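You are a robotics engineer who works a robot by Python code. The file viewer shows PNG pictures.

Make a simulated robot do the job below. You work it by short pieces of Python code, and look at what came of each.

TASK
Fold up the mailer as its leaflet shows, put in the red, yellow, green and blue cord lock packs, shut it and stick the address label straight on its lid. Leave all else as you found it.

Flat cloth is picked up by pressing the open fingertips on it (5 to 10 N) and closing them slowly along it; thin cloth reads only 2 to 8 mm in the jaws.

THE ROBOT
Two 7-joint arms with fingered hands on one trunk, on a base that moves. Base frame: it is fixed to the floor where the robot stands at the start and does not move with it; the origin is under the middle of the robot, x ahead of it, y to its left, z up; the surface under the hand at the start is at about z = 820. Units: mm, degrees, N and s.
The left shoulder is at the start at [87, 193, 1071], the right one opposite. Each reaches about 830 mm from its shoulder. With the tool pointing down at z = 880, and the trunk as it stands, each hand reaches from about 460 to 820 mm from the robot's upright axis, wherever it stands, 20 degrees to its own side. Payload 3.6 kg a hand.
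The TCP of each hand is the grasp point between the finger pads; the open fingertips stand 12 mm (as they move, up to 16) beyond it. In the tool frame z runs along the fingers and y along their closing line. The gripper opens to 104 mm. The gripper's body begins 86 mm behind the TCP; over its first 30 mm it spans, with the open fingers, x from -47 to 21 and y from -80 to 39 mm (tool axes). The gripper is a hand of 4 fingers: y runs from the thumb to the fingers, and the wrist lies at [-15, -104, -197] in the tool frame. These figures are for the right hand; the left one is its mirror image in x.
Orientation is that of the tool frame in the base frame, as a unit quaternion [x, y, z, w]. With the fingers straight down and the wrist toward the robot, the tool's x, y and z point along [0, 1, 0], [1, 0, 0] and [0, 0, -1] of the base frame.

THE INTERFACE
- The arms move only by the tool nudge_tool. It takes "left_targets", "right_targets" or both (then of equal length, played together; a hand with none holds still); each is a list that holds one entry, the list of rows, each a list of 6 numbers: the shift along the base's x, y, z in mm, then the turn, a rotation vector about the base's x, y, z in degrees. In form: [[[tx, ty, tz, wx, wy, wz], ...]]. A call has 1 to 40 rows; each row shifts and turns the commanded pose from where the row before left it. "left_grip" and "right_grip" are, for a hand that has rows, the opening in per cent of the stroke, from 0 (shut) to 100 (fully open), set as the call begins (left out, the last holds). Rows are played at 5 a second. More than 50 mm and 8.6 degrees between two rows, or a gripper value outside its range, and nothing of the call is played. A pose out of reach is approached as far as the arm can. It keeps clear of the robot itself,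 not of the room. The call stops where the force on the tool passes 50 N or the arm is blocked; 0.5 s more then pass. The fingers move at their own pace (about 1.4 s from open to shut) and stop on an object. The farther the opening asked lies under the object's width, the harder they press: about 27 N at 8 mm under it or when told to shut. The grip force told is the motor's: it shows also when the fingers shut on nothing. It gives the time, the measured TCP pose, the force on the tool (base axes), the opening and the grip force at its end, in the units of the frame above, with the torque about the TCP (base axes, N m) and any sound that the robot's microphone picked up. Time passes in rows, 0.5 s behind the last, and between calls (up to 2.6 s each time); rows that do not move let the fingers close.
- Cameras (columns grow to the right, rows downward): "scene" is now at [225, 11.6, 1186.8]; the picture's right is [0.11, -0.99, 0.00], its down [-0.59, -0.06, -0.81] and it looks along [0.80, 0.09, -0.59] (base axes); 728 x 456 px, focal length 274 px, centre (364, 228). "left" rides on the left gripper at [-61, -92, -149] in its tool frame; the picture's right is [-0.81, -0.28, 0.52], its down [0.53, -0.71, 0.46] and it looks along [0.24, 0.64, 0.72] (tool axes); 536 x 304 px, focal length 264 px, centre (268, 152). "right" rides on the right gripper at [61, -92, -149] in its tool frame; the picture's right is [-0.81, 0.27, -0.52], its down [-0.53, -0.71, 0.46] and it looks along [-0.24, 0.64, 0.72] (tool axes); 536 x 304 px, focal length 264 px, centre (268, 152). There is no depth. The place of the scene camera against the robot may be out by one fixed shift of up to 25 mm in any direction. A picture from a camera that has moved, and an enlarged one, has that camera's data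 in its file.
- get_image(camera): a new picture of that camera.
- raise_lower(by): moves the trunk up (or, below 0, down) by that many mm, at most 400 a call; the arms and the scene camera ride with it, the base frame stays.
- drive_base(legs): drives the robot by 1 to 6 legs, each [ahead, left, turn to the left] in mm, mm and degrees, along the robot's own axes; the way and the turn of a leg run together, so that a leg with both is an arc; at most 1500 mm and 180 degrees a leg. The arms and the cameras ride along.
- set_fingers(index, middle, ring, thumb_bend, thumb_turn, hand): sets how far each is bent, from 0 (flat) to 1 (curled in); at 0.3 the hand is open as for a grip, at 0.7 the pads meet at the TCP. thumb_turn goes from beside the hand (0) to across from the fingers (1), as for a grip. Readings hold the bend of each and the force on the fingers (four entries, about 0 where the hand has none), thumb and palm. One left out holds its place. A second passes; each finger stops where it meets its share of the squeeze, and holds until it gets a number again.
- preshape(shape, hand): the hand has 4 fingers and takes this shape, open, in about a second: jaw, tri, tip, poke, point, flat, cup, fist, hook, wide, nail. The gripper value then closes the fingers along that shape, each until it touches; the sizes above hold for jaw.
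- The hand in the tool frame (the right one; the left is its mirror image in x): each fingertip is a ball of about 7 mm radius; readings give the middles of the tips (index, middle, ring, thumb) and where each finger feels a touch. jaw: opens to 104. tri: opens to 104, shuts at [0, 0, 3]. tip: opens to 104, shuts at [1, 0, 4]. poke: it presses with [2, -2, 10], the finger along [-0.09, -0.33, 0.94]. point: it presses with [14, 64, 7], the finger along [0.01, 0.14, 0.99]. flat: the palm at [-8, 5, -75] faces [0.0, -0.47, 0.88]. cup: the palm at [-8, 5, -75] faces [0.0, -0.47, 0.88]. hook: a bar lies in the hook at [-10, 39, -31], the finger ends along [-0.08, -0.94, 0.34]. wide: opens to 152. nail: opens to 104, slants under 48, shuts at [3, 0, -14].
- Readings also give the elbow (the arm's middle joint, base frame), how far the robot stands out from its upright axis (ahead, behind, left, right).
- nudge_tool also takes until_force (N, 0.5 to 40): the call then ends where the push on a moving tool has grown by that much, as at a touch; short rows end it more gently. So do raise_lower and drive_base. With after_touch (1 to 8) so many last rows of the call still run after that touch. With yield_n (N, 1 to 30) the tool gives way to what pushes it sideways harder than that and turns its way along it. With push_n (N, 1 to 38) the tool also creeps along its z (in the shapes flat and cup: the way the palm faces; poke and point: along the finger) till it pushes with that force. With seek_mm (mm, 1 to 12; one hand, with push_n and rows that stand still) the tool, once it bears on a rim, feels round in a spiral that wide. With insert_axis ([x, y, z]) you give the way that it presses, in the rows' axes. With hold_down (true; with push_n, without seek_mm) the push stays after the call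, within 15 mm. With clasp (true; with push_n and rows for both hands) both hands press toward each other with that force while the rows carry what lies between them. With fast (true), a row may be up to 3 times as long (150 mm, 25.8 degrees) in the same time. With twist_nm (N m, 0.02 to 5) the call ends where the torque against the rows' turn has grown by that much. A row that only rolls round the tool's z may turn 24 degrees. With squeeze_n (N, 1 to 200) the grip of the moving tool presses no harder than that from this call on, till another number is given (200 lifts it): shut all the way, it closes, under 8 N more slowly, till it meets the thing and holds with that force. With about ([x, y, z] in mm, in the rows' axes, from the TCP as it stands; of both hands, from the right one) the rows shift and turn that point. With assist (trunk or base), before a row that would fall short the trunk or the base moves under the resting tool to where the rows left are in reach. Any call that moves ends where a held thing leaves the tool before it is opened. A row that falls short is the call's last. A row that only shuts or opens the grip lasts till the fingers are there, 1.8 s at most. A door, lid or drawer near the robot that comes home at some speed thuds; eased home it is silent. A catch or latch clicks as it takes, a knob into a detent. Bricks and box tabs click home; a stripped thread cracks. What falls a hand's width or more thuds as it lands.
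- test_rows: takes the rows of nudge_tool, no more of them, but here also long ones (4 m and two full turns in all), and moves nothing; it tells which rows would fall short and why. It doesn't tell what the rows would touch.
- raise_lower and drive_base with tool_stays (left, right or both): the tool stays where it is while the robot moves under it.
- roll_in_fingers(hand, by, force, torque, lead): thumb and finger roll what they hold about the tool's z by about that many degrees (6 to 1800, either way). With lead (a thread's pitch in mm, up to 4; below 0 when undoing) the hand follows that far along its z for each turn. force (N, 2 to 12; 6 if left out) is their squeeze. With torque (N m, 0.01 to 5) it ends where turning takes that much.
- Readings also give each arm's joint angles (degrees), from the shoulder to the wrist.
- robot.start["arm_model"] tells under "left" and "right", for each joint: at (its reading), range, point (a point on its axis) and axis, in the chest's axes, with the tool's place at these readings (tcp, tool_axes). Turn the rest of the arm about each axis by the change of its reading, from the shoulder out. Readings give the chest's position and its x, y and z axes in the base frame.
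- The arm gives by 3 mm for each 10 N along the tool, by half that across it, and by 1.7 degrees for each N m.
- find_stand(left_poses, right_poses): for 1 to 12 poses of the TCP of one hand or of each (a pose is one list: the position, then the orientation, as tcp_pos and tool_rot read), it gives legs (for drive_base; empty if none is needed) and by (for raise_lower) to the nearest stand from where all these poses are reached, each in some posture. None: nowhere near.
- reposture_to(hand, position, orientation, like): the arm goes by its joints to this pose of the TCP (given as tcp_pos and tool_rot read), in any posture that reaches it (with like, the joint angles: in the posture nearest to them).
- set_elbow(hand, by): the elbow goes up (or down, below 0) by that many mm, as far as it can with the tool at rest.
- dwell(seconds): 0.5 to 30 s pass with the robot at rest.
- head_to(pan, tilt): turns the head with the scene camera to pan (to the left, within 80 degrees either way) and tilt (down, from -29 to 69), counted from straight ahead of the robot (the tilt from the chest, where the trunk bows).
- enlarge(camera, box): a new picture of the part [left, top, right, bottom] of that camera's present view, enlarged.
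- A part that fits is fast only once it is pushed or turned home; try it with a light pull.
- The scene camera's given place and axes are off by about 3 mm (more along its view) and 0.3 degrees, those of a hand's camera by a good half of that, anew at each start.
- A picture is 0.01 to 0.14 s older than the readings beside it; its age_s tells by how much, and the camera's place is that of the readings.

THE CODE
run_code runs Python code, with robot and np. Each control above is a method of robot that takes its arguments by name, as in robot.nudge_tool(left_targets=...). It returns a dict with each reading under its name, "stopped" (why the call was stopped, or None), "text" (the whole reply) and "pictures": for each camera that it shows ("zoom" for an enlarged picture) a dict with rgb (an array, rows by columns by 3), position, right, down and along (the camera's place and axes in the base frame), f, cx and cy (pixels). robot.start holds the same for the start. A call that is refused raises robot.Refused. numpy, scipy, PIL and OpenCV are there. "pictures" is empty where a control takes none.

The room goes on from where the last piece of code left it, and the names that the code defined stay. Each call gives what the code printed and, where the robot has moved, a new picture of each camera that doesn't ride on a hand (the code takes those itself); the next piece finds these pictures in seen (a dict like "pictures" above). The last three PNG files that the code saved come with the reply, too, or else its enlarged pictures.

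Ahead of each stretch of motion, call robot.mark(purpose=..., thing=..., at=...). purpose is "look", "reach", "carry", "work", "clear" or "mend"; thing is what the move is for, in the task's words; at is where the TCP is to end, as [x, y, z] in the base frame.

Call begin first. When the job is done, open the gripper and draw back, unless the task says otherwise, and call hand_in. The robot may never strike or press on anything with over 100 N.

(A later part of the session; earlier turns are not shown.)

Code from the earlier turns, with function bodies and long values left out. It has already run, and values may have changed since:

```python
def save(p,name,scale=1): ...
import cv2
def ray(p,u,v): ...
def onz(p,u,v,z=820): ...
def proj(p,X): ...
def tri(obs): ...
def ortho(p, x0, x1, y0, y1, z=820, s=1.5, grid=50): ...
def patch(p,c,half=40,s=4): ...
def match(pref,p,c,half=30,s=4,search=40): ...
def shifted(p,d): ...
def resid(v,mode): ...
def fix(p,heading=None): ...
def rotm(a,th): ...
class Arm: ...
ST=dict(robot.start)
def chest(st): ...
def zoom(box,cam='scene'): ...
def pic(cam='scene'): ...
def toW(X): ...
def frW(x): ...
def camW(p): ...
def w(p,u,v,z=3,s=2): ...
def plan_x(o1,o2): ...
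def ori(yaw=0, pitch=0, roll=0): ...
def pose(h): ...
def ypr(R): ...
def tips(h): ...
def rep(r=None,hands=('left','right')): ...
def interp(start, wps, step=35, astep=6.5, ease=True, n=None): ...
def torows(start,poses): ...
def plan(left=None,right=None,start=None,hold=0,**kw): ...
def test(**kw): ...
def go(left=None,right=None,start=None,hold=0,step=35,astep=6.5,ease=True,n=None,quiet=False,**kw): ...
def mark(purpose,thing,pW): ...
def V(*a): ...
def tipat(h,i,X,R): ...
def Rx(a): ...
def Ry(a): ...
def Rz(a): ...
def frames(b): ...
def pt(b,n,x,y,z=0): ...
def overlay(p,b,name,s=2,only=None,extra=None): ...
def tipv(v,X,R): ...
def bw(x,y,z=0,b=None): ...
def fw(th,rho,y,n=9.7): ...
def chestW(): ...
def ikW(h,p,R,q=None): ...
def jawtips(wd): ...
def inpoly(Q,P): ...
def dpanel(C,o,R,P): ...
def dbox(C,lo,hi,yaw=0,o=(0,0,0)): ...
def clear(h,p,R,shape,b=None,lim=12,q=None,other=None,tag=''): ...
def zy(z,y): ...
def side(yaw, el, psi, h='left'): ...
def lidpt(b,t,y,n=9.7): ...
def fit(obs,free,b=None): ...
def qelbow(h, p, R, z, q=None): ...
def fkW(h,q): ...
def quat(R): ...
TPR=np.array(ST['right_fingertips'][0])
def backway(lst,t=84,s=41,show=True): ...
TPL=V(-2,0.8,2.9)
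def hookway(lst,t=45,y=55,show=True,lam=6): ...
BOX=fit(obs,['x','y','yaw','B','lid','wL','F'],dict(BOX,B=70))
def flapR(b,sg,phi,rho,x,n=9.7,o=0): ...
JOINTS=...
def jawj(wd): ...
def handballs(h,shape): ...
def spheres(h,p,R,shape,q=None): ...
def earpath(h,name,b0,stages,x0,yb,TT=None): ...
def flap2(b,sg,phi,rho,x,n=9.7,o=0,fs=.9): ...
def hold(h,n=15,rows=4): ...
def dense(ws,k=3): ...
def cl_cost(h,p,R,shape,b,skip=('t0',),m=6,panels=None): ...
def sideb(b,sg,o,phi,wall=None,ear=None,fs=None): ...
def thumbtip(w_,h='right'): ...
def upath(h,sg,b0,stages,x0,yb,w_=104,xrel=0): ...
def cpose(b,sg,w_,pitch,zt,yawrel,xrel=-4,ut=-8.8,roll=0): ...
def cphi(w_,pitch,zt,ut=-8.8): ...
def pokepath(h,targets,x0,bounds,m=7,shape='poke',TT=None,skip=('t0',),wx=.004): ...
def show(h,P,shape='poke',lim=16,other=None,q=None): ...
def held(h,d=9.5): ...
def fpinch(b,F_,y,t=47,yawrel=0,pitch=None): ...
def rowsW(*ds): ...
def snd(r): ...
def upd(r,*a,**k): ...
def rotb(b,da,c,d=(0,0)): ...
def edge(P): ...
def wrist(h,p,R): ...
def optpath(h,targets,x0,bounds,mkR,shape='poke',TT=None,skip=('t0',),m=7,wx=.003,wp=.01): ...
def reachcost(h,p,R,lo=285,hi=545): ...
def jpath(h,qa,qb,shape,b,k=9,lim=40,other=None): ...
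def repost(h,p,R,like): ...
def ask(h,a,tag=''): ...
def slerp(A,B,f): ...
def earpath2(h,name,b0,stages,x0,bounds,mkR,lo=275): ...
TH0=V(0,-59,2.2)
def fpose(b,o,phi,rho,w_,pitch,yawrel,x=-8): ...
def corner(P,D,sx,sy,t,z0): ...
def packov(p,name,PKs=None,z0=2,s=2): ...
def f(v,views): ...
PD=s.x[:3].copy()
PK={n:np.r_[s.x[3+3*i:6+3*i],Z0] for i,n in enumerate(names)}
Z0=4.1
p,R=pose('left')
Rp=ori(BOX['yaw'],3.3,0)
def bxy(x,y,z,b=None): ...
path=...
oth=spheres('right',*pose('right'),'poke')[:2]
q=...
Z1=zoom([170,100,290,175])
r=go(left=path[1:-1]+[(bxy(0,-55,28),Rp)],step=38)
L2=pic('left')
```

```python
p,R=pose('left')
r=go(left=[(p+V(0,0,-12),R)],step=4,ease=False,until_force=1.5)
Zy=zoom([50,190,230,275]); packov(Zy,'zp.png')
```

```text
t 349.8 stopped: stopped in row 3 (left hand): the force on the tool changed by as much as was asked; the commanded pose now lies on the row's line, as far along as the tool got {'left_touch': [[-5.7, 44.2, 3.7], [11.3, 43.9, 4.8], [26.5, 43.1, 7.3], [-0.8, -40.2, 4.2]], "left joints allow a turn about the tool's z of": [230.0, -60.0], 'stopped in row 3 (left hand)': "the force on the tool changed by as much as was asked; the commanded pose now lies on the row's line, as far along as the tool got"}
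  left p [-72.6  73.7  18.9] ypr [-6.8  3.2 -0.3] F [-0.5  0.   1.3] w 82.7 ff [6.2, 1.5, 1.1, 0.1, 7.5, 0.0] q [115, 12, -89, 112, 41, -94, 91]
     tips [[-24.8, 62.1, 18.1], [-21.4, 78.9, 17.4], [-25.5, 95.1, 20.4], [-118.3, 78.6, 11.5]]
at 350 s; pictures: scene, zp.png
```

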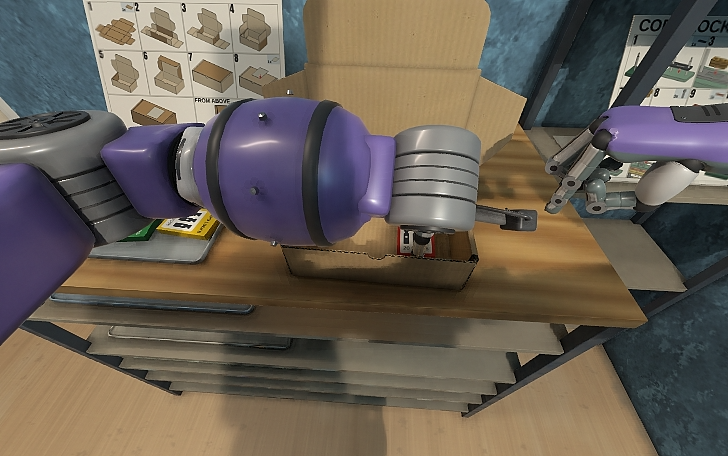

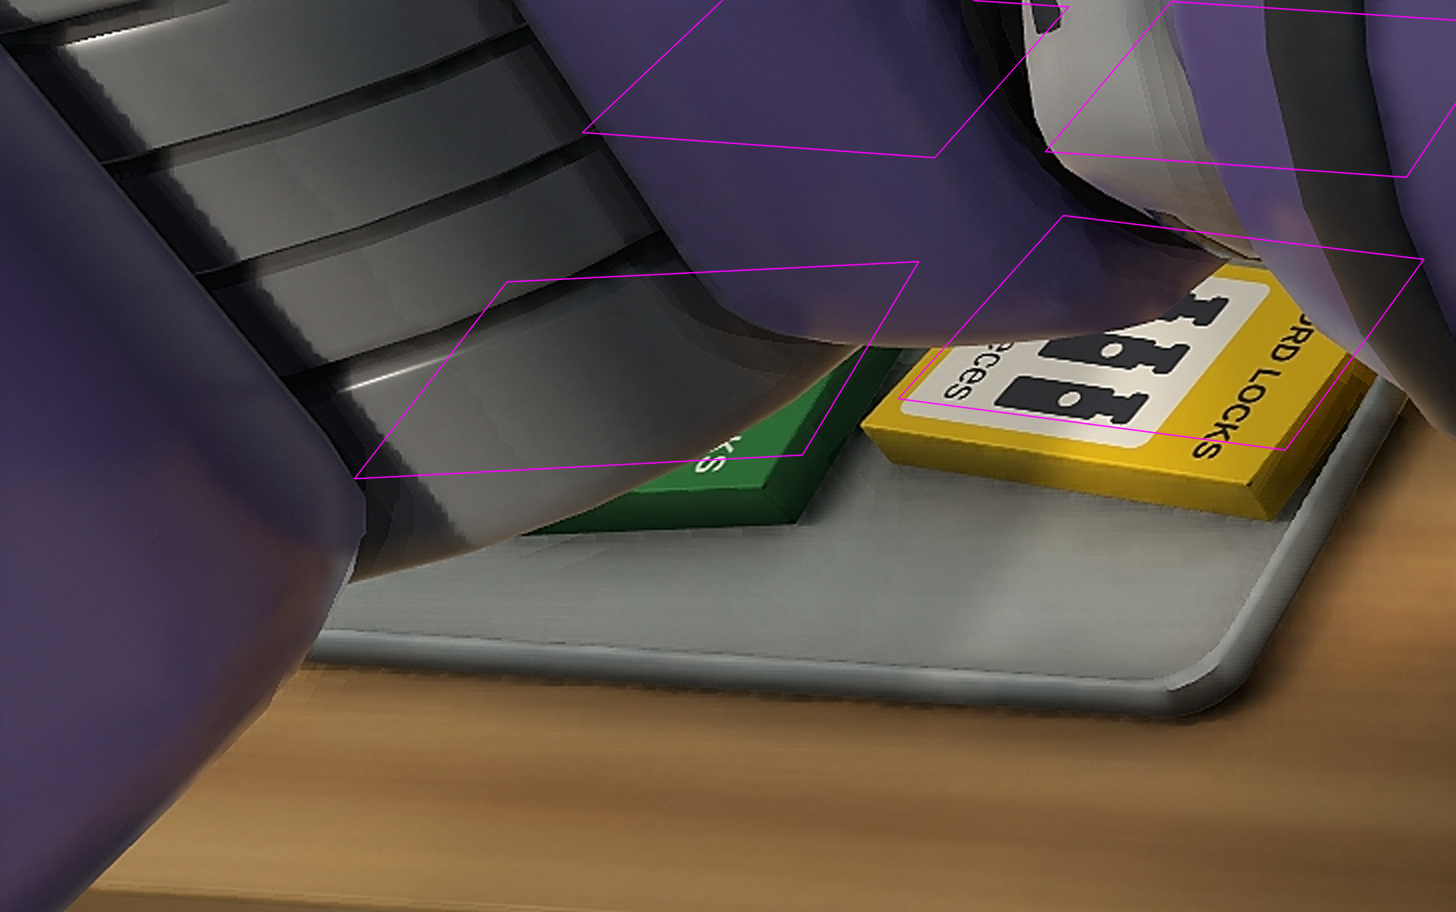

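```python
zt=Z0+PD[2]
A=np.array([w(Zy,899,398,zt),w(Zy,1285,450,zt),w(Zy,803,455,zt)])[:,:2]; B=np.array([w(Zy,862,427,zt),w(Zy,1247,487,zt),w(Zy,765,488,zt)])[:,:2]
print(np.round(B-A,1)); d=(B-A).mean(0)
bl=w(Z1,445,763,zt); print('blue corner',np.round(bl,1),np.round(corner(PK['blue'],PD,-1,-1,1,Z0),1))
for n in ('yellow','green','black','white','blue'): PK[n][:2]+=d
print({n:np.round(v,1).tolist() for n,v in PK.items()})
p,R=pose('left'); mark('clear','red cord lock pack',bxy(0,-40,105))
r=upd(robot.nudge_tool(left_targets=[[[0.]*6]],left_grip=93))
Ry_=ori(PK['yellow'][2],0.5,0); py=V(*PK['yellow'][:2],0)+Ry_[:,1]*-2
r=go(left=[(p+V(0,0,45),R),(bxy(0,-30,104),R),(bxy(0,60,108),R)],step=42,quiet=True,ease=False)
mark('reach','yellow cord lock pack',py+V(0,0,15))
r=go(left=[(bxy(0,175,108),R),(py+V(0,-35,80),Ry_),(py+V(0,0,42),Ry_)],left_grip=66,step=42)
L2=pic('left'); packov(L2,'l.png')
Z1=zoom([70,130,270,255]); packov(Z1,'zp.png')
```

```text
[[-7.8  3.6]
 [-9.6  3.9]
 [-8.5  3. ]]
blue corner [134.5 474.2  15.5] [143.9 473.2  15.5]
{'green': [-40.3, 542.6, 3.3, 4.1], 'yellow': [-30.8, 440.3, -10.2, 4.1], 'black': [47.7, 445.0, -6.7, 4.1], 'white': [55.9, 553.2, -6.7, 4.1], 'red': [155.7, 407.3, 81.7, 4.1], 'blue': [146.4, 526.1, 20.4, 4.1]}
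t 354.6 stopped: None {"left joints allow a turn about the tool's z of": [190.0, -140.0]}
  left p [-32.8 440.9  42.3] ypr [-10.    0.8   0.3] F [ 0.2  0.3 -0.1] w 71.5 ff [0.0, 0.0, 0.0, 0.0, 0.0, 0.1] q [108, 76, -74, 120, 63, -62, 40]
     tips [[6.8, 428.0, 38.3], [9.2, 445.0, 38.6], [13.9, 459.5, 43.5], [-73.0, 449.7, 38.6]]
at 355 s; pictures: scene, l.png, zp.png
```

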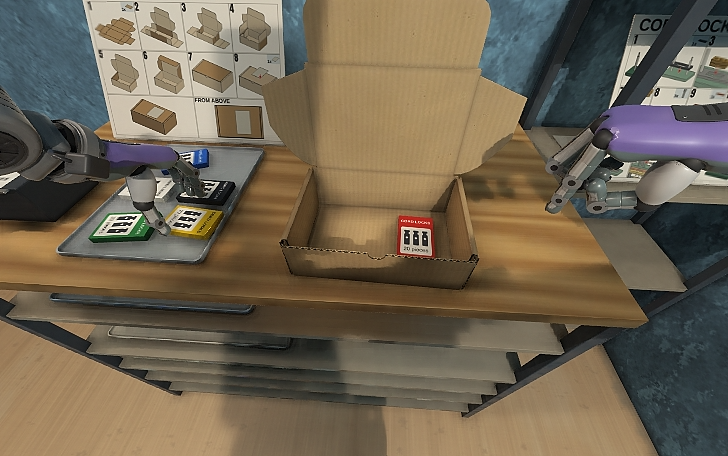

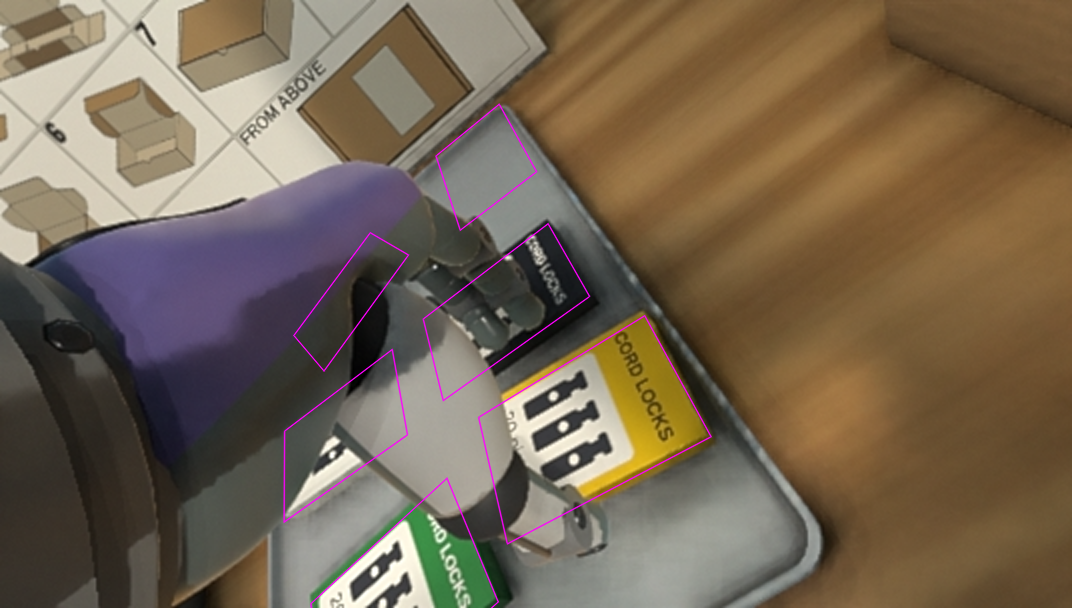

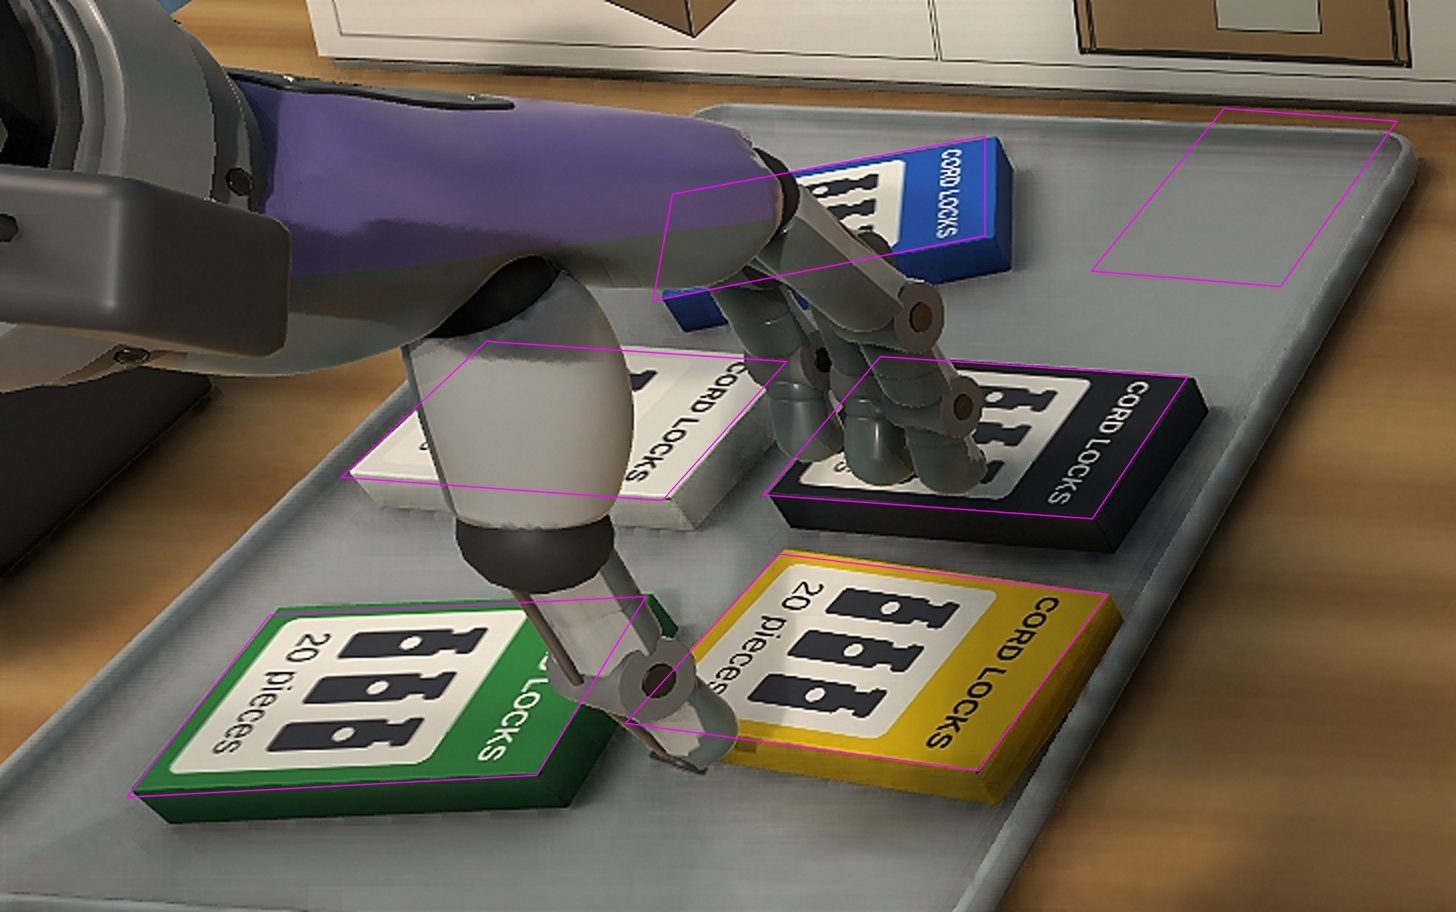

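```python
p,R=pose('left')
r=go(left=[(V(p[0]-0.6,p[1],22),Ry_)],step=12,quiet=True)
r=go(left=[(V(p[0]-0.6,p[1],16),Ry_)],step=3,ease=False,until_force=2)
r=upd(robot.nudge_tool(left_targets=[[[0.]*6]],left_grip=40,squeeze_n=10)); rep(r,['left'])
```

```text
t 356.7 stopped: None {"left joints allow a turn about the tool's z of": [190.0, -140.0]}
  left p [-32.7 439.7  17.1] ypr [-10.4   0.3  -0.2] F [-0.4 -0.2  0.4] w 71.5 ff [0.1, 0.2, 0.0, 0.0, 0.1, 0.0] q [105, 75, -75, 119, 61, -59, 40]
     tips [[6.8, 426.5, 12.8], [9.3, 443.5, 13.0], [14.2, 458.0, 17.7], [-72.9, 448.8, 13.7]]
t 357.9 stopped: None {'left_mean force': [-0.11, 0.19, -0.03], 'left_touch': [[-5.8, 27.0, 4.2], [10.4, 26.4, 4.2], [26.3, 25.7, 1.0], [0.6, -28.9, 3.0]], 'right_mean force': [0.09, -0.03, 0.03], "left joints allow a turn about the tool's z of": [190.0, -140.0]}
  left p [-32.7 439.9  17. ] ypr [-10.4   0.3  -0.2] F [ 0.   0.5 -0.2] w 49.9 ff [5.2, 3.3, 1.2, 0.0, 9.6, 0.0] q [105, 75, -75, 119, 61, -59, 40]
     tips [[-3.3, 428.6, 13.0], [0.7, 444.8, 12.6], [4.2, 461.1, 17.2], [-66.6, 445.0, 13.1]]
at 358 s; pictures: scene
```

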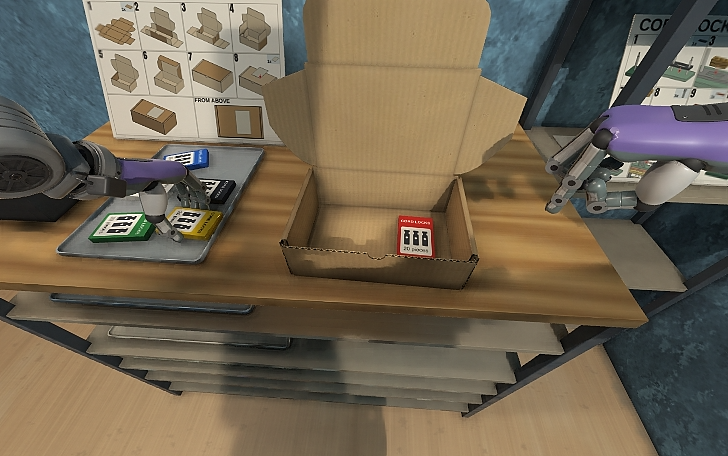

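```python
Rb=ori(BOX['yaw'],0.3,0)
def carry_in(name,ztop,via=()):
    p,R=pose('left'); tgt=bxy(0,26,ztop); mark('carry',name+' cord lock pack',tgt)
    path=[(p+V(0,0,22),R)]+list(via)+[(bxy(0,190,104),Rb),(bxy(0,110,110),Rb),(bxy(0,40,98),Rb),(bxy(0,26,ztop+35),Rb),(bxy(0,26,ztop+8),Rb)]
    r=go(left=path,step=38)
    if r['stopped']: return r
    p,R=pose('left')
    return go(left=[(tgt+V(0,0,-4),Rb)],step=4,ease=False,until_force=1.5)
r=carry_in('yellow',15.7)
L2=pic('left'); overlay(L2,BOX,'l.png')
```

```text
t 360.7 stopped: None {'left_touch': [[-6.3, 27.3, 5.0], [11.2, 26.0, 4.2], [27.2, 26.0, 1.3], [0.7, -29.0, 3.1]], "left joints allow a turn about the tool's z of": [230.0, -100.0]}
  left p [-66.4 155.   23.6] ypr [-6.7  0.6  0.2] F [0.7 0.  0.1] w 49.6 ff [5.3, 3.2, 1.6, 0.0, 10.1, 0.0] q [114, 27, -85, 120, 45, -92, 85]
     tips [[-36.2, 145.7, 19.7], [-34.7, 162.9, 20.0], [-32.9, 178.4, 24.3], [-100.0, 158.7, 19.7]]
t 362.2 stopped: stopped in row 4 (left hand): the force on the tool changed by as much as was asked; the commanded pose now lies on the row's line, as far along as the tool got {'left_touch': [[-6.3, 26.3, 4.6], [10.8, 26.4, 5.0], [26.8, 25.5, 1.2], [0.0, -29.6, 4.3]], "left joints allow a turn about the tool's z of": [230.0, -100.0], 'stopped in row 4 (left hand)': "the force on the tool changed by as much as was asked; the commanded pose now lies on the row's line, as far along as the tool got"}
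  left p [-66.1 154.1  15.9] ypr [-6.3  0.3  0.2] F [0.9 0.7 0.7] w 49.7 ff [5.2, 3.2, 1.7, 0.0, 10.0, 0.0] q [113, 26, -86, 120, 44, -92, 85]
     tips [[-35.9, 144.9, 11.8], [-34.5, 162.2, 12.1], [-32.8, 177.7, 16.5], [-100.4, 158.7, 12.6]]
at 362 s; pictures: scene, l.png
```

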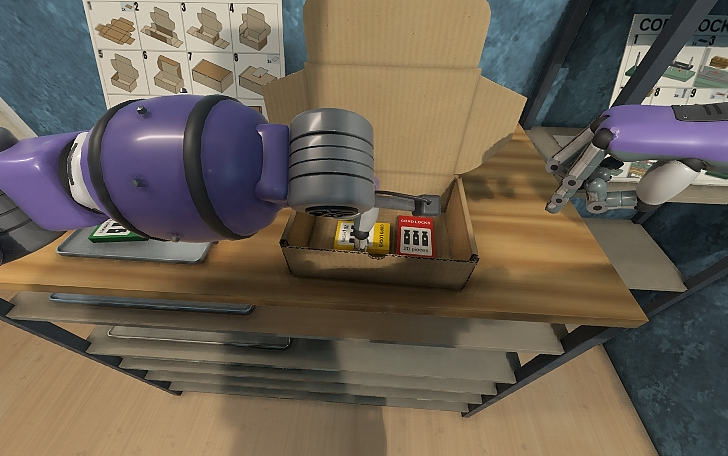

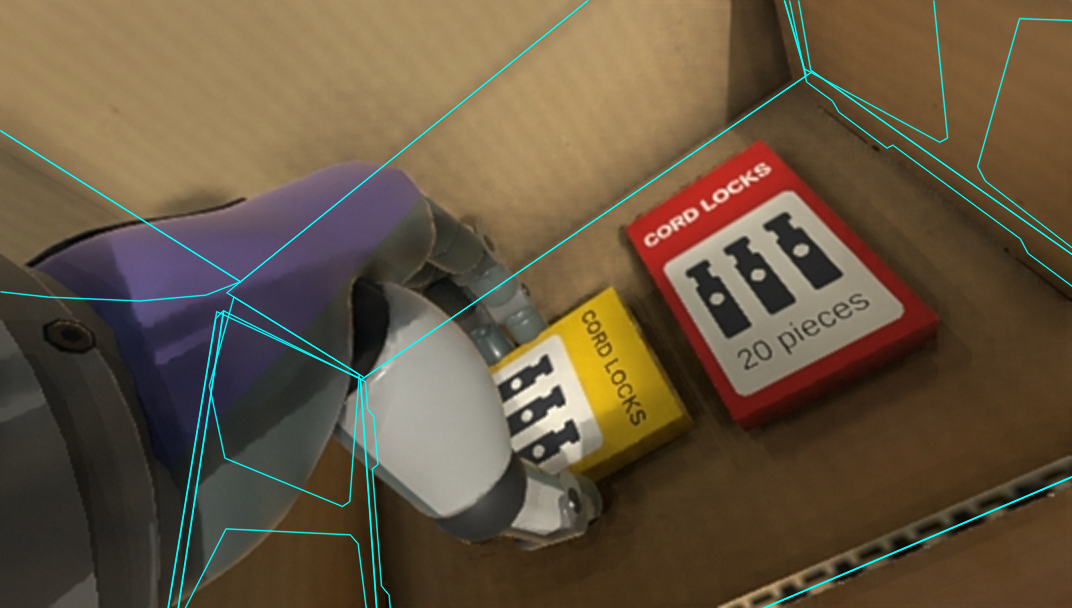

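```python
PK['green'][:2]=(-40.3,541.3); PK['blue'][:2]=(146.0,523.3); del PK['red'],PK['yellow']
def fetch(prev,name,via,pitch=0.5,z=40):
    p,R=pose('left'); mark('clear',prev+' cord lock pack',bxy(0,60,104))
    upd(robot.nudge_tool(left_targets=[[[0.]*6]],left_grip=68))
    Rg=ori(PK[name][2],pitch,0); pg=V(*PK[name][:2],0)
    r=go(left=[(p+V(0,0,30),R),(bxy(0,45,96),R)],step=42,quiet=True,ease=False)
    mark('reach',name+' cord lock pack',pg+V(0,0,16.5))
    r=go(left=[(bxy(0,110,110),R),(bxy(0,185,106),R)]+[(a,slerp(R,Rg,f)) for a,f in via]+[(pg+V(0,0,z),Rg)],step=44)
    return Rg,pg
Rg,pg=fetch('yellow','green',[(V(-42,500,72),0.8)])
L2=pic('left'); packov(L2,'l.png')
Z1=zoom([70,130,270,255]); packov(Z1,'zp.png')
```

```text
t 367.0 stopped: None {"left joints allow a turn about the tool's z of": [190.0, -150.0]}
  left p [-40.9 543.6  43.2] ypr [3.4 0.5 0.2] F [-0.2 -0.3 -0.5] w 70.3 ff [0.0, 0.0, 0.0, 0.0, 0.0, 0.0] q [106, 86, -72, 115, 66, -59, 39]
     tips [[1.6, 539.5, 39.2], [0.5, 557.0, 40.3], [0.1, 573.0, 42.9], [-84.9, 541.3, 39.9]]
at 367 s; pictures: scene, l.png, zp.png
```

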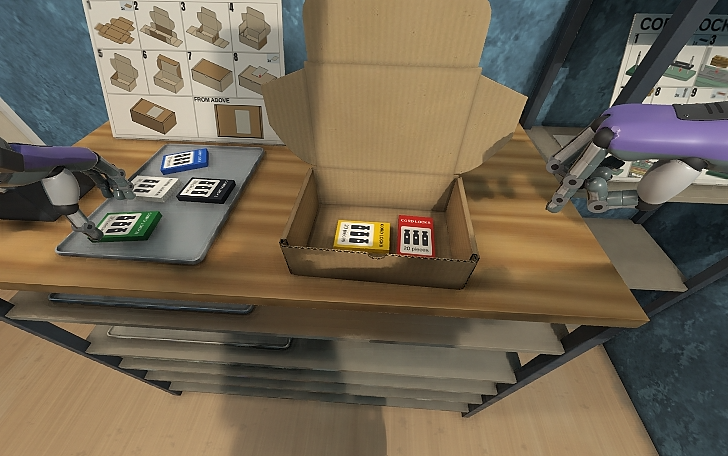

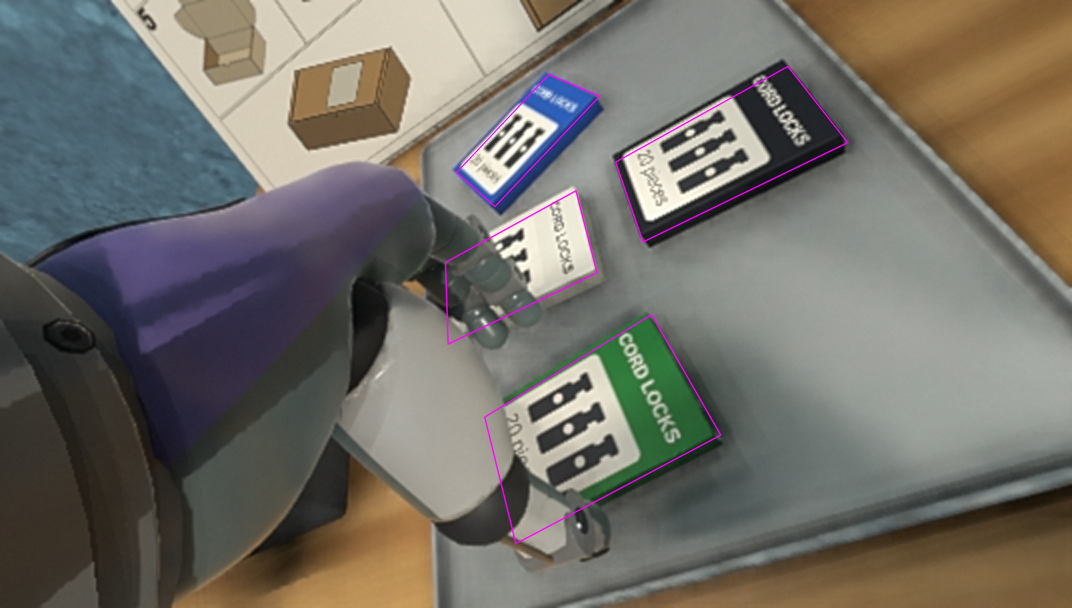

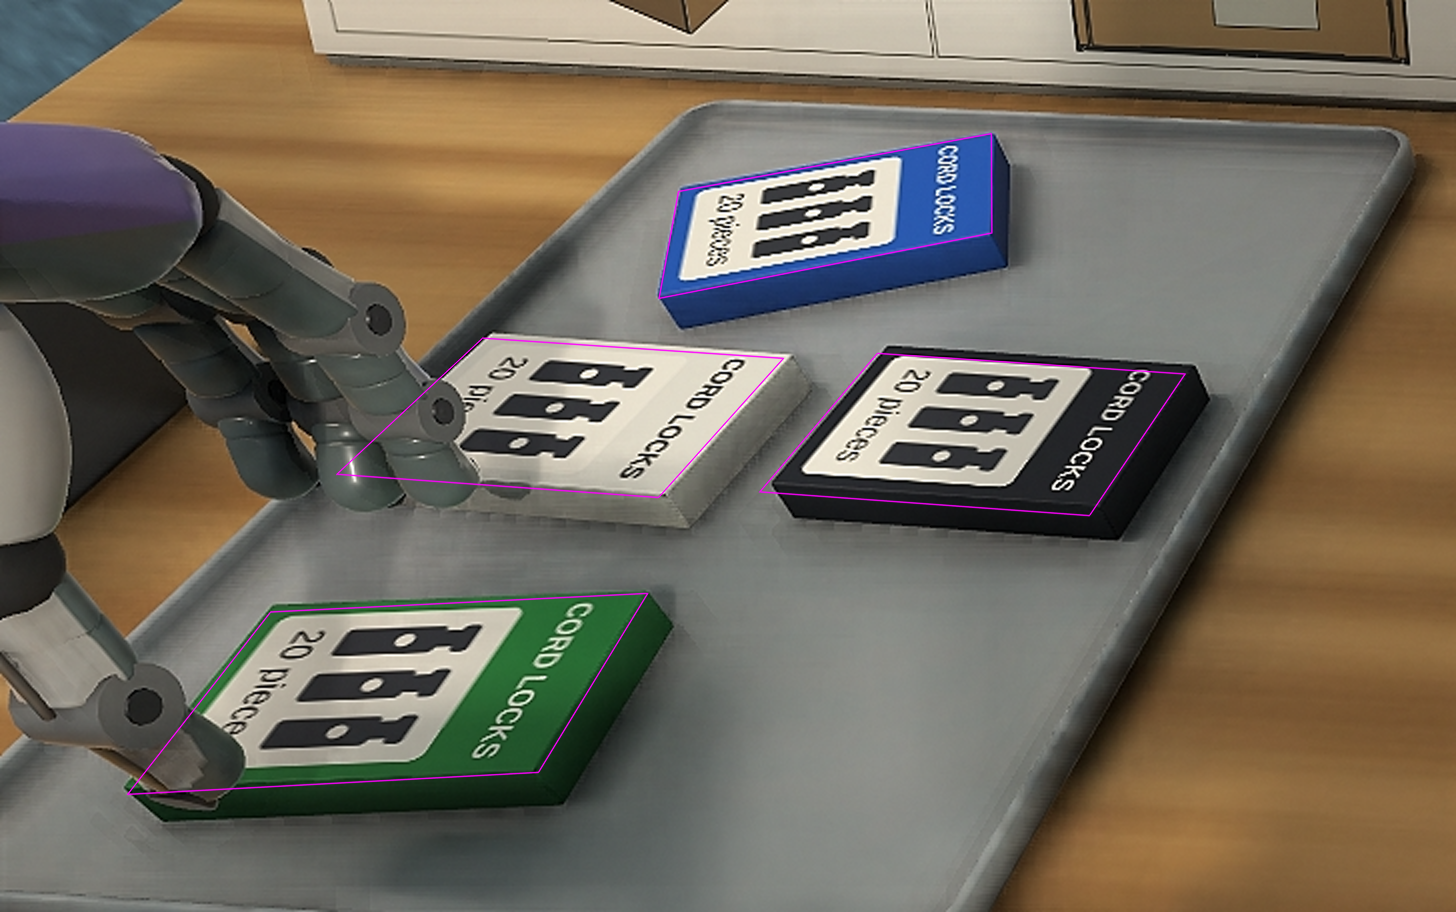

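```python
def grab(pg,Rg):
    go(left=[(V(pg[0],pg[1],22),Rg)],step=12,quiet=True)
    go(left=[(V(pg[0],pg[1],16),Rg)],step=3,ease=False,until_force=2,quiet=True)
    r=upd(robot.nudge_tool(left_targets=[[[0.]*6]],left_grip=40,squeeze_n=10)); rep(r,['left']); return r
r=grab(V(-39.6,542,0),Rg)
if 44<ST['left_gripper_width']<58 and ST['left_finger forces'][4]>5:
    r=carry_in('green',15.9+11.4,via=[(V(-44,480,70),slerp(Rg,Rb,.3))])
L2=pic('left'); overlay(L2,BOX,'l.png')
```

```text
t 370.9 stopped: None {'left_mean force': [0.17, 0.17, 0.74], 'left_touch': [[-5.8, 26.9, 3.8], [11.0, 26.6, 2.2], [27.7, 26.2, 0.0], [-0.9, -29.2, 3.2]], 'right_mean force': [-0.2, -0.21, 0.1], "left joints allow a turn about the tool's z of": [190.0, -140.0]}
  left p [-41.5 539.4  15.1] ypr [ 3.3  0.5 -0.3] F [0.5 0.3 0.4] w 50.9 ff [5.1, 2.5, 1.7, 0.0, 9.8, 0.1] q [103, 85, -74, 114, 62, -55, 42]
     tips [[-9.1, 535.5, 11.1], [-10.0, 551.6, 13.3], [-11.8, 569.1, 15.7], [-75.3, 535.7, 12.2]]
t 374.1 stopped: None {'left_touch': [[-5.5, 26.5, 4.2], [11.0, 26.5, 3.9], [28.1, 26.9, 0.1], [-0.1, -28.7, 2.3]], "left joints allow a turn about the tool's z of": [230.0, -100.0]}
  left p [-62.9 155.6  37.2] ypr [-6.3  0.5  0.3] F [ 0.2  0.7 -0.1] w 50.0 ff [4.9, 2.6, 1.8, 0.1, 9.1, 0.1] q [112, 26, -81, 120, 45, -96, 82]
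     tips [[-31.6, 146.4, 33.2], [-30.9, 163.7, 33.6], [-28.6, 180.0, 38.1], [-96.5, 159.9, 34.2]]
t 375.6 stopped: stopped in row 4 (left hand): the force on the tool changed by as much as was asked; the commanded pose now lies on the row's line, as far along as the tool got {'left_touch': [[-5.6, 27.4, 3.6], [10.5, 27.1, 4.4], [28.2, 27.1, -0.2], [-0.2, -29.2, 2.9]], "left joints allow a turn about the tool's z of": [230.0, -100.0], 'stopped in row 4 (left hand)': "the force on the tool changed by as much as was asked; the commanded pose now lies on the row's line, as far along as the tool got"}
  left p [-64.  155.9  27. ] ypr [-6.3  0.6  0.2] F [0.3 0.  1. ] w 50.3 ff [5.3, 2.8, 2.0, 0.0, 9.6, 0.1] q [112, 26, -82, 120, 44, -94, 83]
     tips [[-32.7, 146.7, 23.0], [-32.0, 164.1, 23.4], [-29.7, 180.3, 27.9], [-97.6, 160.2, 24.0]]
at 376 s; pictures: scene, l.png
```

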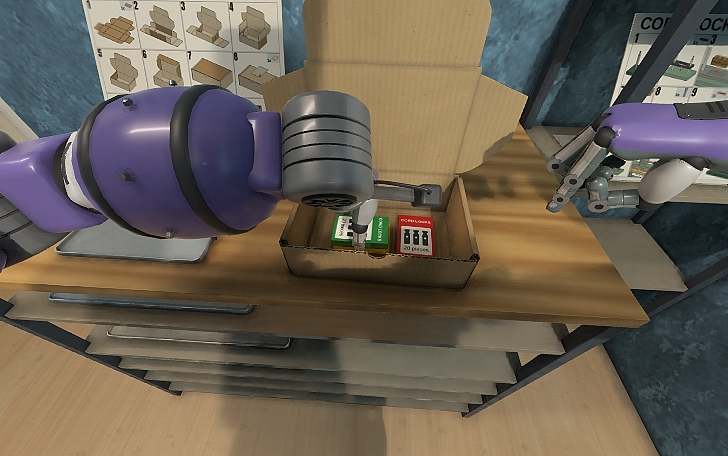

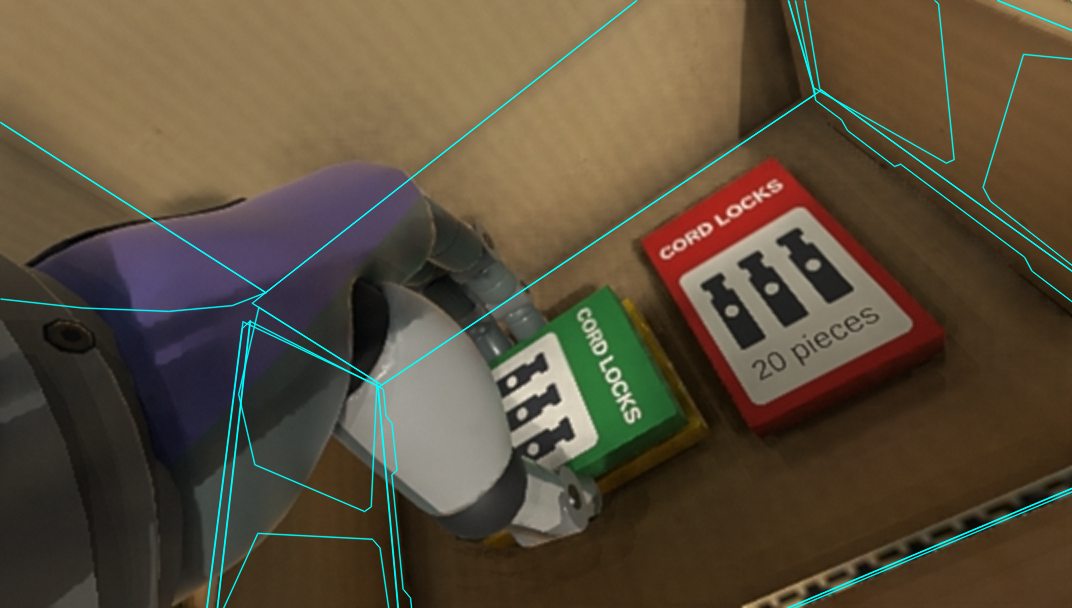

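```python
del PK['green']
Rg=ori(PK['blue'][2],0.5,0); pg=V(*PK['blue'][:2],0); p,R=pose('left')
via=[(V(-10,400,100),0.3),(V(115,505,66),0.9)]
pth=[(bxy(0,45,96),R),(bxy(0,110,110),R),(bxy(0,185,106),R)]+[(a,slerp(R,Rg,f)) for a,f in via]+[(pg+V(0,0,40),Rg),(pg+V(0,0,16),Rg)]
rr=test(left=pth); q=None
for a in interp((p,R),pth,step=70,ease=False): q=clear('left',*a,70,BOX,lim=25,q=q)
if 'every row' in rr['text']:
    Rg,pg=fetch('green','blue',via)
    L2=pic('left'); packov(L2,'l.png')
```

```text
every row is in reach
left fingertips at the last pose, as now bent (base frame): [[681.0, -96.0, 830.0], [677.0, -79.0, 830.0], [674.0, -62.0, 834.0], [615.0, -103.0, 831.0]]
 l p [-63, 173, 94] q [119, 29, -75, 122, 54, -98, 80]  
 l p [-55, 237, 110] q [119, 41, -72, 125, 58, -95, 72]  t1/sL:20 t3/sL:20 t0/sL:22 t3/iL:22 t1/eBL:23 t1/oL:23 t1/iL:23 t0/iL:23 t3/oL:25
 l p [-48, 306, 106] q [117, 54, -69, 127, 61, -88, 63]  
 l p [-23, 369, 102] q [115, 61, -69, 122, 61, -84, 58]  
 l p [15, 421, 93] q [114, 62, -69, 112, 60, -80, 53]  
 l p [65, 463, 80] q [113, 59, -70, 98, 57, -77, 50]  
 l p [115, 505, 66] q [114, 53, -71, 81, 55, -73, 46]  
 l p [146, 523, 16] q [111, 48, -72, 68, 53, -65, 45]  t1/tray:-3 t0/tray:-3 t3/tray:-3 t2/tray:1 t1/table:6 t0/table:6 t3/table:6 t2/table:10 f1/tray:14 f0/tray:14 th/tray:17 f2/tray:18 f1/table:23 f0/table:23
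t 380.5 stopped: None {"left joints allow a turn about the tool's z of": [60.0, -60.0]}
  left p [148.1 519.8  44.2] ypr [20.4  0.3 -0.2] F [ 0.4 -0.4  0.1] w 70.7 ff [0.0, 0.1, 0.0, 0.0, 0.1, 0.1] q [114, 47, -71, 68, 54, -69, 43]
     tips [[190.6, 527.6, 40.8], [183.5, 545.1, 40.7], [178.9, 561.0, 44.0], [107.7, 505.1, 40.7]]
at 381 s; pictures: scene, l.png
```

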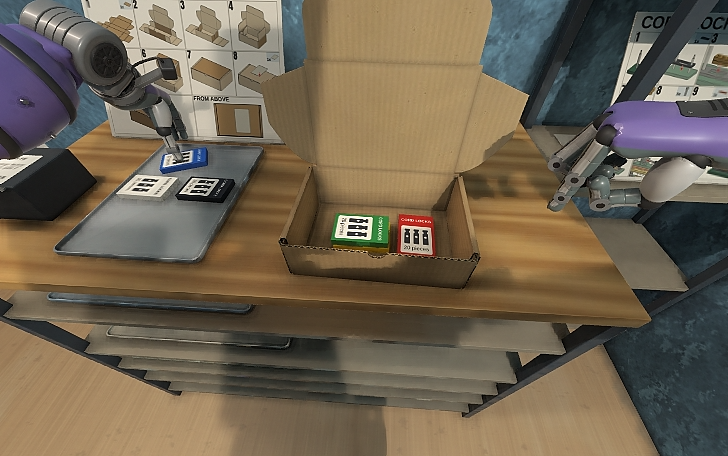

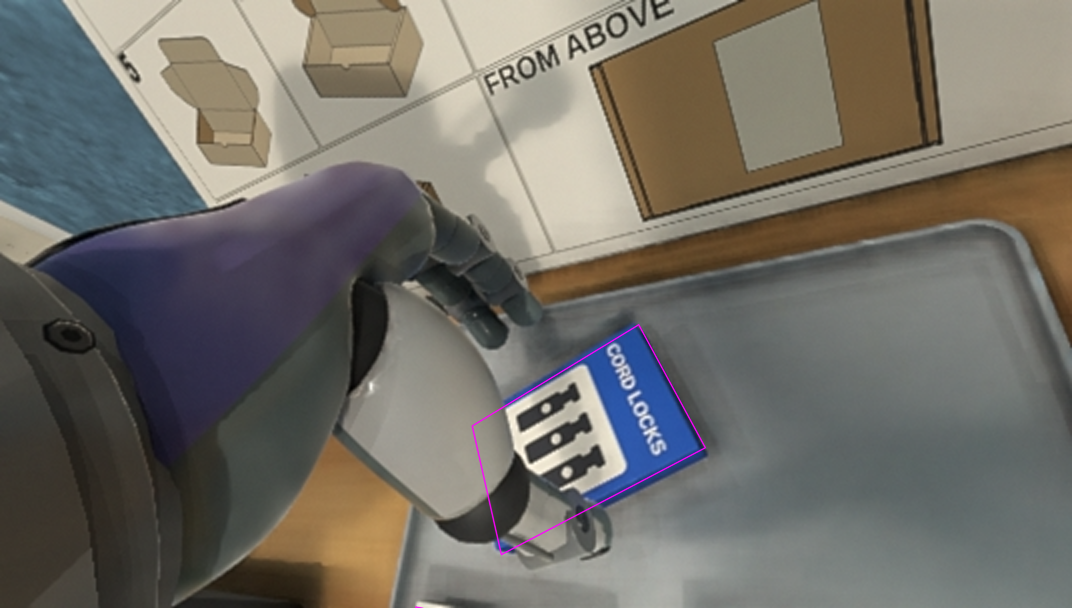

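```python
FA=zoom([208,98,272,143]); save(FA,'fa.png',2)
r=grab(V(146.2,523.3,0),Rg)
if 44<ST['left_gripper_width']<58 and ST['left_finger forces'][4]>5:
    r=carry_in('blue',27+11.4,via=[(V(95,495,70),slerp(Rg,Rb,.2)),(V(-15,400,100),slerp(Rg,Rb,.8))])
L2=pic('left'); overlay(L2,BOX,'l.png')
```

```text
t 383.6 stopped: None {'left_mean force': [-0.3, 0.13, 1.43], 'left_touch': [[-5.8, 24.9, 4.0], [11.0, 25.3, 5.5], [27.4, 25.2, 0.4], [-1.1, -34.7, 5.1]], 'right_mean force': [-0.02, -0.08, -0.28], "left joints allow a turn about the tool's z of": [60.0, -60.0]}
  left p [147.7 524.7  15.9] ypr [20.4  0.4  0.3] F [-1.2 -0.5  2.4] w 53.8 ff [1.0, 1.6, 0.9, 0.0, 5.2, 0.0] q [110, 47, -71, 67, 53, -66, 44]
     tips [[178.7, 529.5, 12.8], [173.1, 546.2, 12.2], [167.3, 562.1, 15.8], [113.0, 511.5, 12.2]]
t 387.3 stopped: None {'left_touch': [[-5.8, 24.3, 4.5], [10.9, 25.1, 4.1], [27.5, 25.1, -0.2], [-0.5, -29.9, 2.4]], "left joints allow a turn about the tool's z of": [230.0, -100.0]}
  left p [-65.3 155.2  45.7] ypr [-6.4  0.5 -0.3] F [0.4 0.3 0.1] w 49.4 ff [5.0, 3.0, 1.8, 0.0, 9.9, 0.0] q [113, 26, -79, 120, 46, -96, 82]
     tips [[-36.0, 146.2, 41.6], [-34.6, 162.7, 41.6], [-32.8, 179.0, 45.8], [-101.1, 158.8, 42.0]]
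t 388.6 stopped: stopped in row 3 (left hand): the force on the tool changed by as much as was asked; the commanded pose now lies on the row's line, as far along as the tool got {'left_touch': [[-6.0, 25.1, 3.9], [11.2, 25.1, 3.9], [26.9, 25.2, 0.2], [-0.2, -30.5, 3.2]], "left joints allow a turn about the tool's z of": [230.0, -100.0], 'stopped in row 3 (left hand)': "the force on the tool changed by as much as was asked; the commanded pose now lies on the row's line, as far along as the tool got"}
  left p [-65.  155.   37.6] ypr [-6.4  0.4 -0. ] F [-0.5 -0.3  1.5] w 49.2 ff [5.0, 2.9, 1.4, 0.0, 9.4, 0.0] q [112, 26, -80, 120, 45, -96, 82]
     tips [[-35.6, 146.0, 33.4], [-34.3, 162.6, 33.5], [-31.3, 178.8, 38.4], [-100.8, 158.6, 33.9]]
at 389 s; pictures: scene, fa.png, l.png
```

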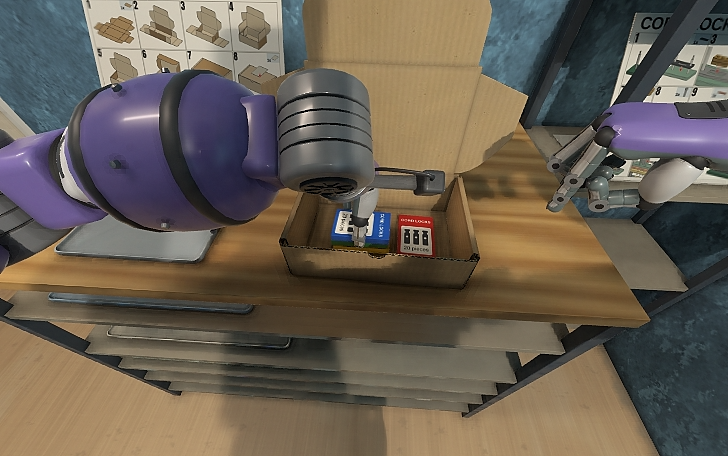

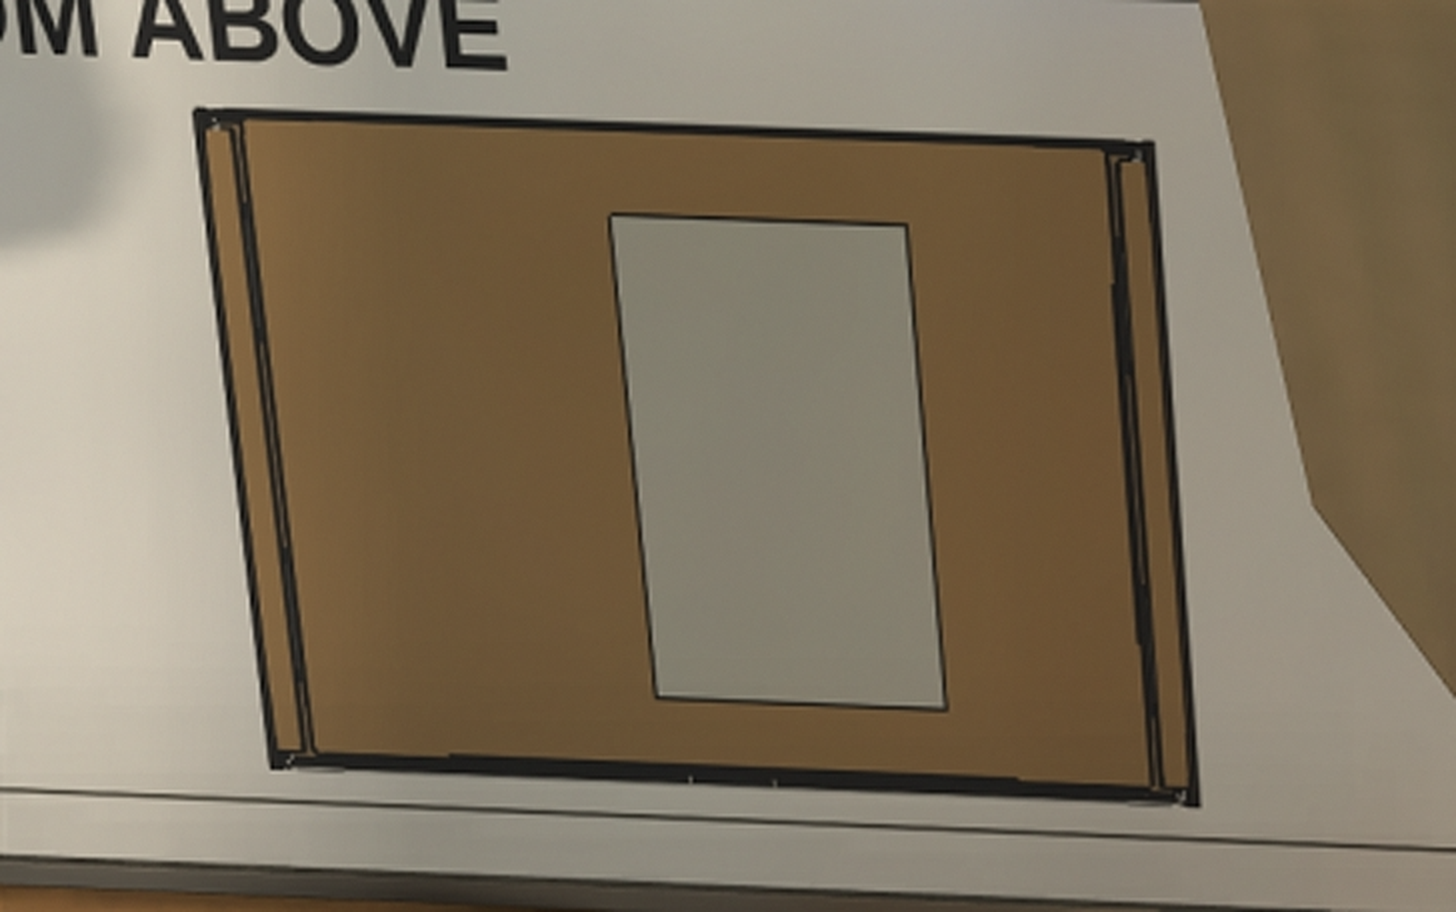

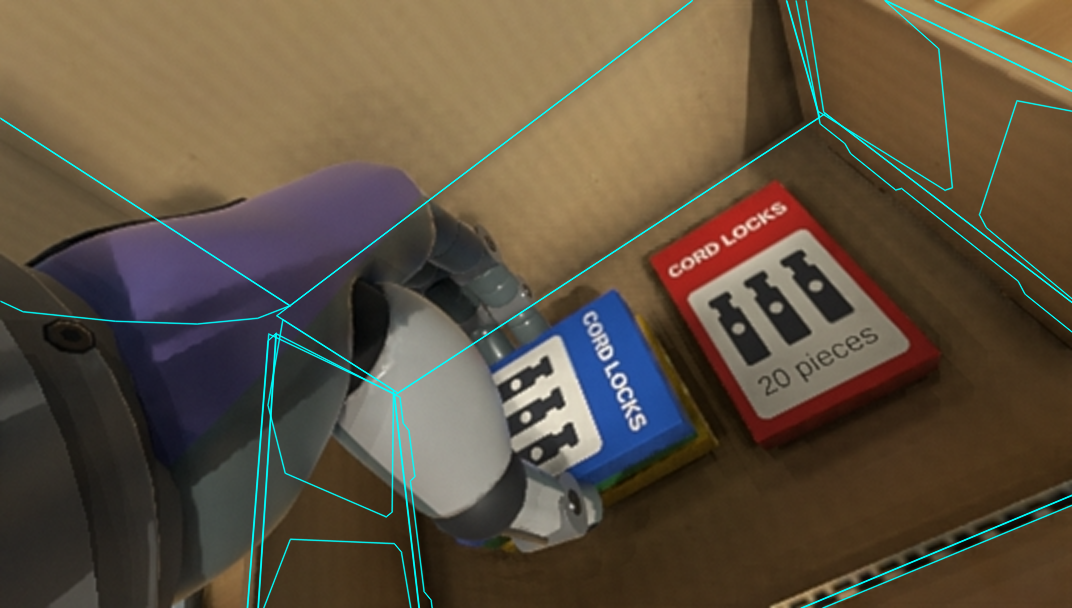

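```python
H_=cv2.getPerspectiveTransform(np.float32([[197,110],[1152,145],[1197,804],[274,768]]),np.float32([[77.6,122.5],[77.6,-122.5],[-77.6,-122.5],[-77.6,122.5]]))
LABP=cv2.perspectiveTransform(np.float32([[[610,214],[906,225],[946,711],[656,697],[240,122],[1110,153],[1152,788],[312,752]]]),H_)[0]; print(np.round(LABP,1),LABP[:4].mean(0))
print(TPR,TPL,TH0,JOINTS.keys()); print(JOINTS['poke']); print(jawj(3))
Zb=zoom([380,0,600,300]); overlay(Zb,BOX,'o.png')
R0=pic('right'); overlay(R0,BOX,'r.png')
```

```text
[[  57.2   18.5]
 [  57.2  -57.7]
 [ -57.3  -57.8]
 [ -56.7   18.7]
 [  75.2  111.7]
 [  75.4 -111.6]
 [ -74.1 -110.9]
 [ -73.3  111.8]] [  0.1 -19.6]
[1.9 0.5 2.9] [-2.   0.8  2.9] [  0.  -59.    2.2] dict_keys(['poke'])
{'f': [[(9, 32, -80), (6, 18, -35), (4, 8, -13), (2, 0, 3)], [(-11, 35, -82), (-11, 36, -34), (-10, 12, -30), (-10, -3, -47)], [(-30, 31, -84), (-28, 30, -40), (-26, 8, -38), (-25, -6.5, -55)]], 't': [(3, -31, -98), (2, -45, -54), (5, -20, -26), (6, -3, -41)]}
{'f': [[array([  9.,  33., -81.]), array([  7.4,  27.7, -34. ]), array([  6.6,  18.3, -12.9]), array([6. , 8.5, 3.5])], [array([-11.,  33., -81.]), array([-11. ,  27.8, -34. ]), array([-11. ,  18.3, -12.9]), array([-11. ,   8.5,   3.5])], [array([-30.,  33., -81.]), array([-28.9,  30.7, -35.1]), array([-28.4,  20. , -15.5]), array([-28. ,   8.5,  -0.5])]], 't': [array([  2., -31., -98.]), array([  1.1, -31.9, -49.2]), array([  0.4, -20.2, -18.1]), array([ 0. , -8.5,  2.5])]}
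at 389 s; pictures: o.png, r.png
```

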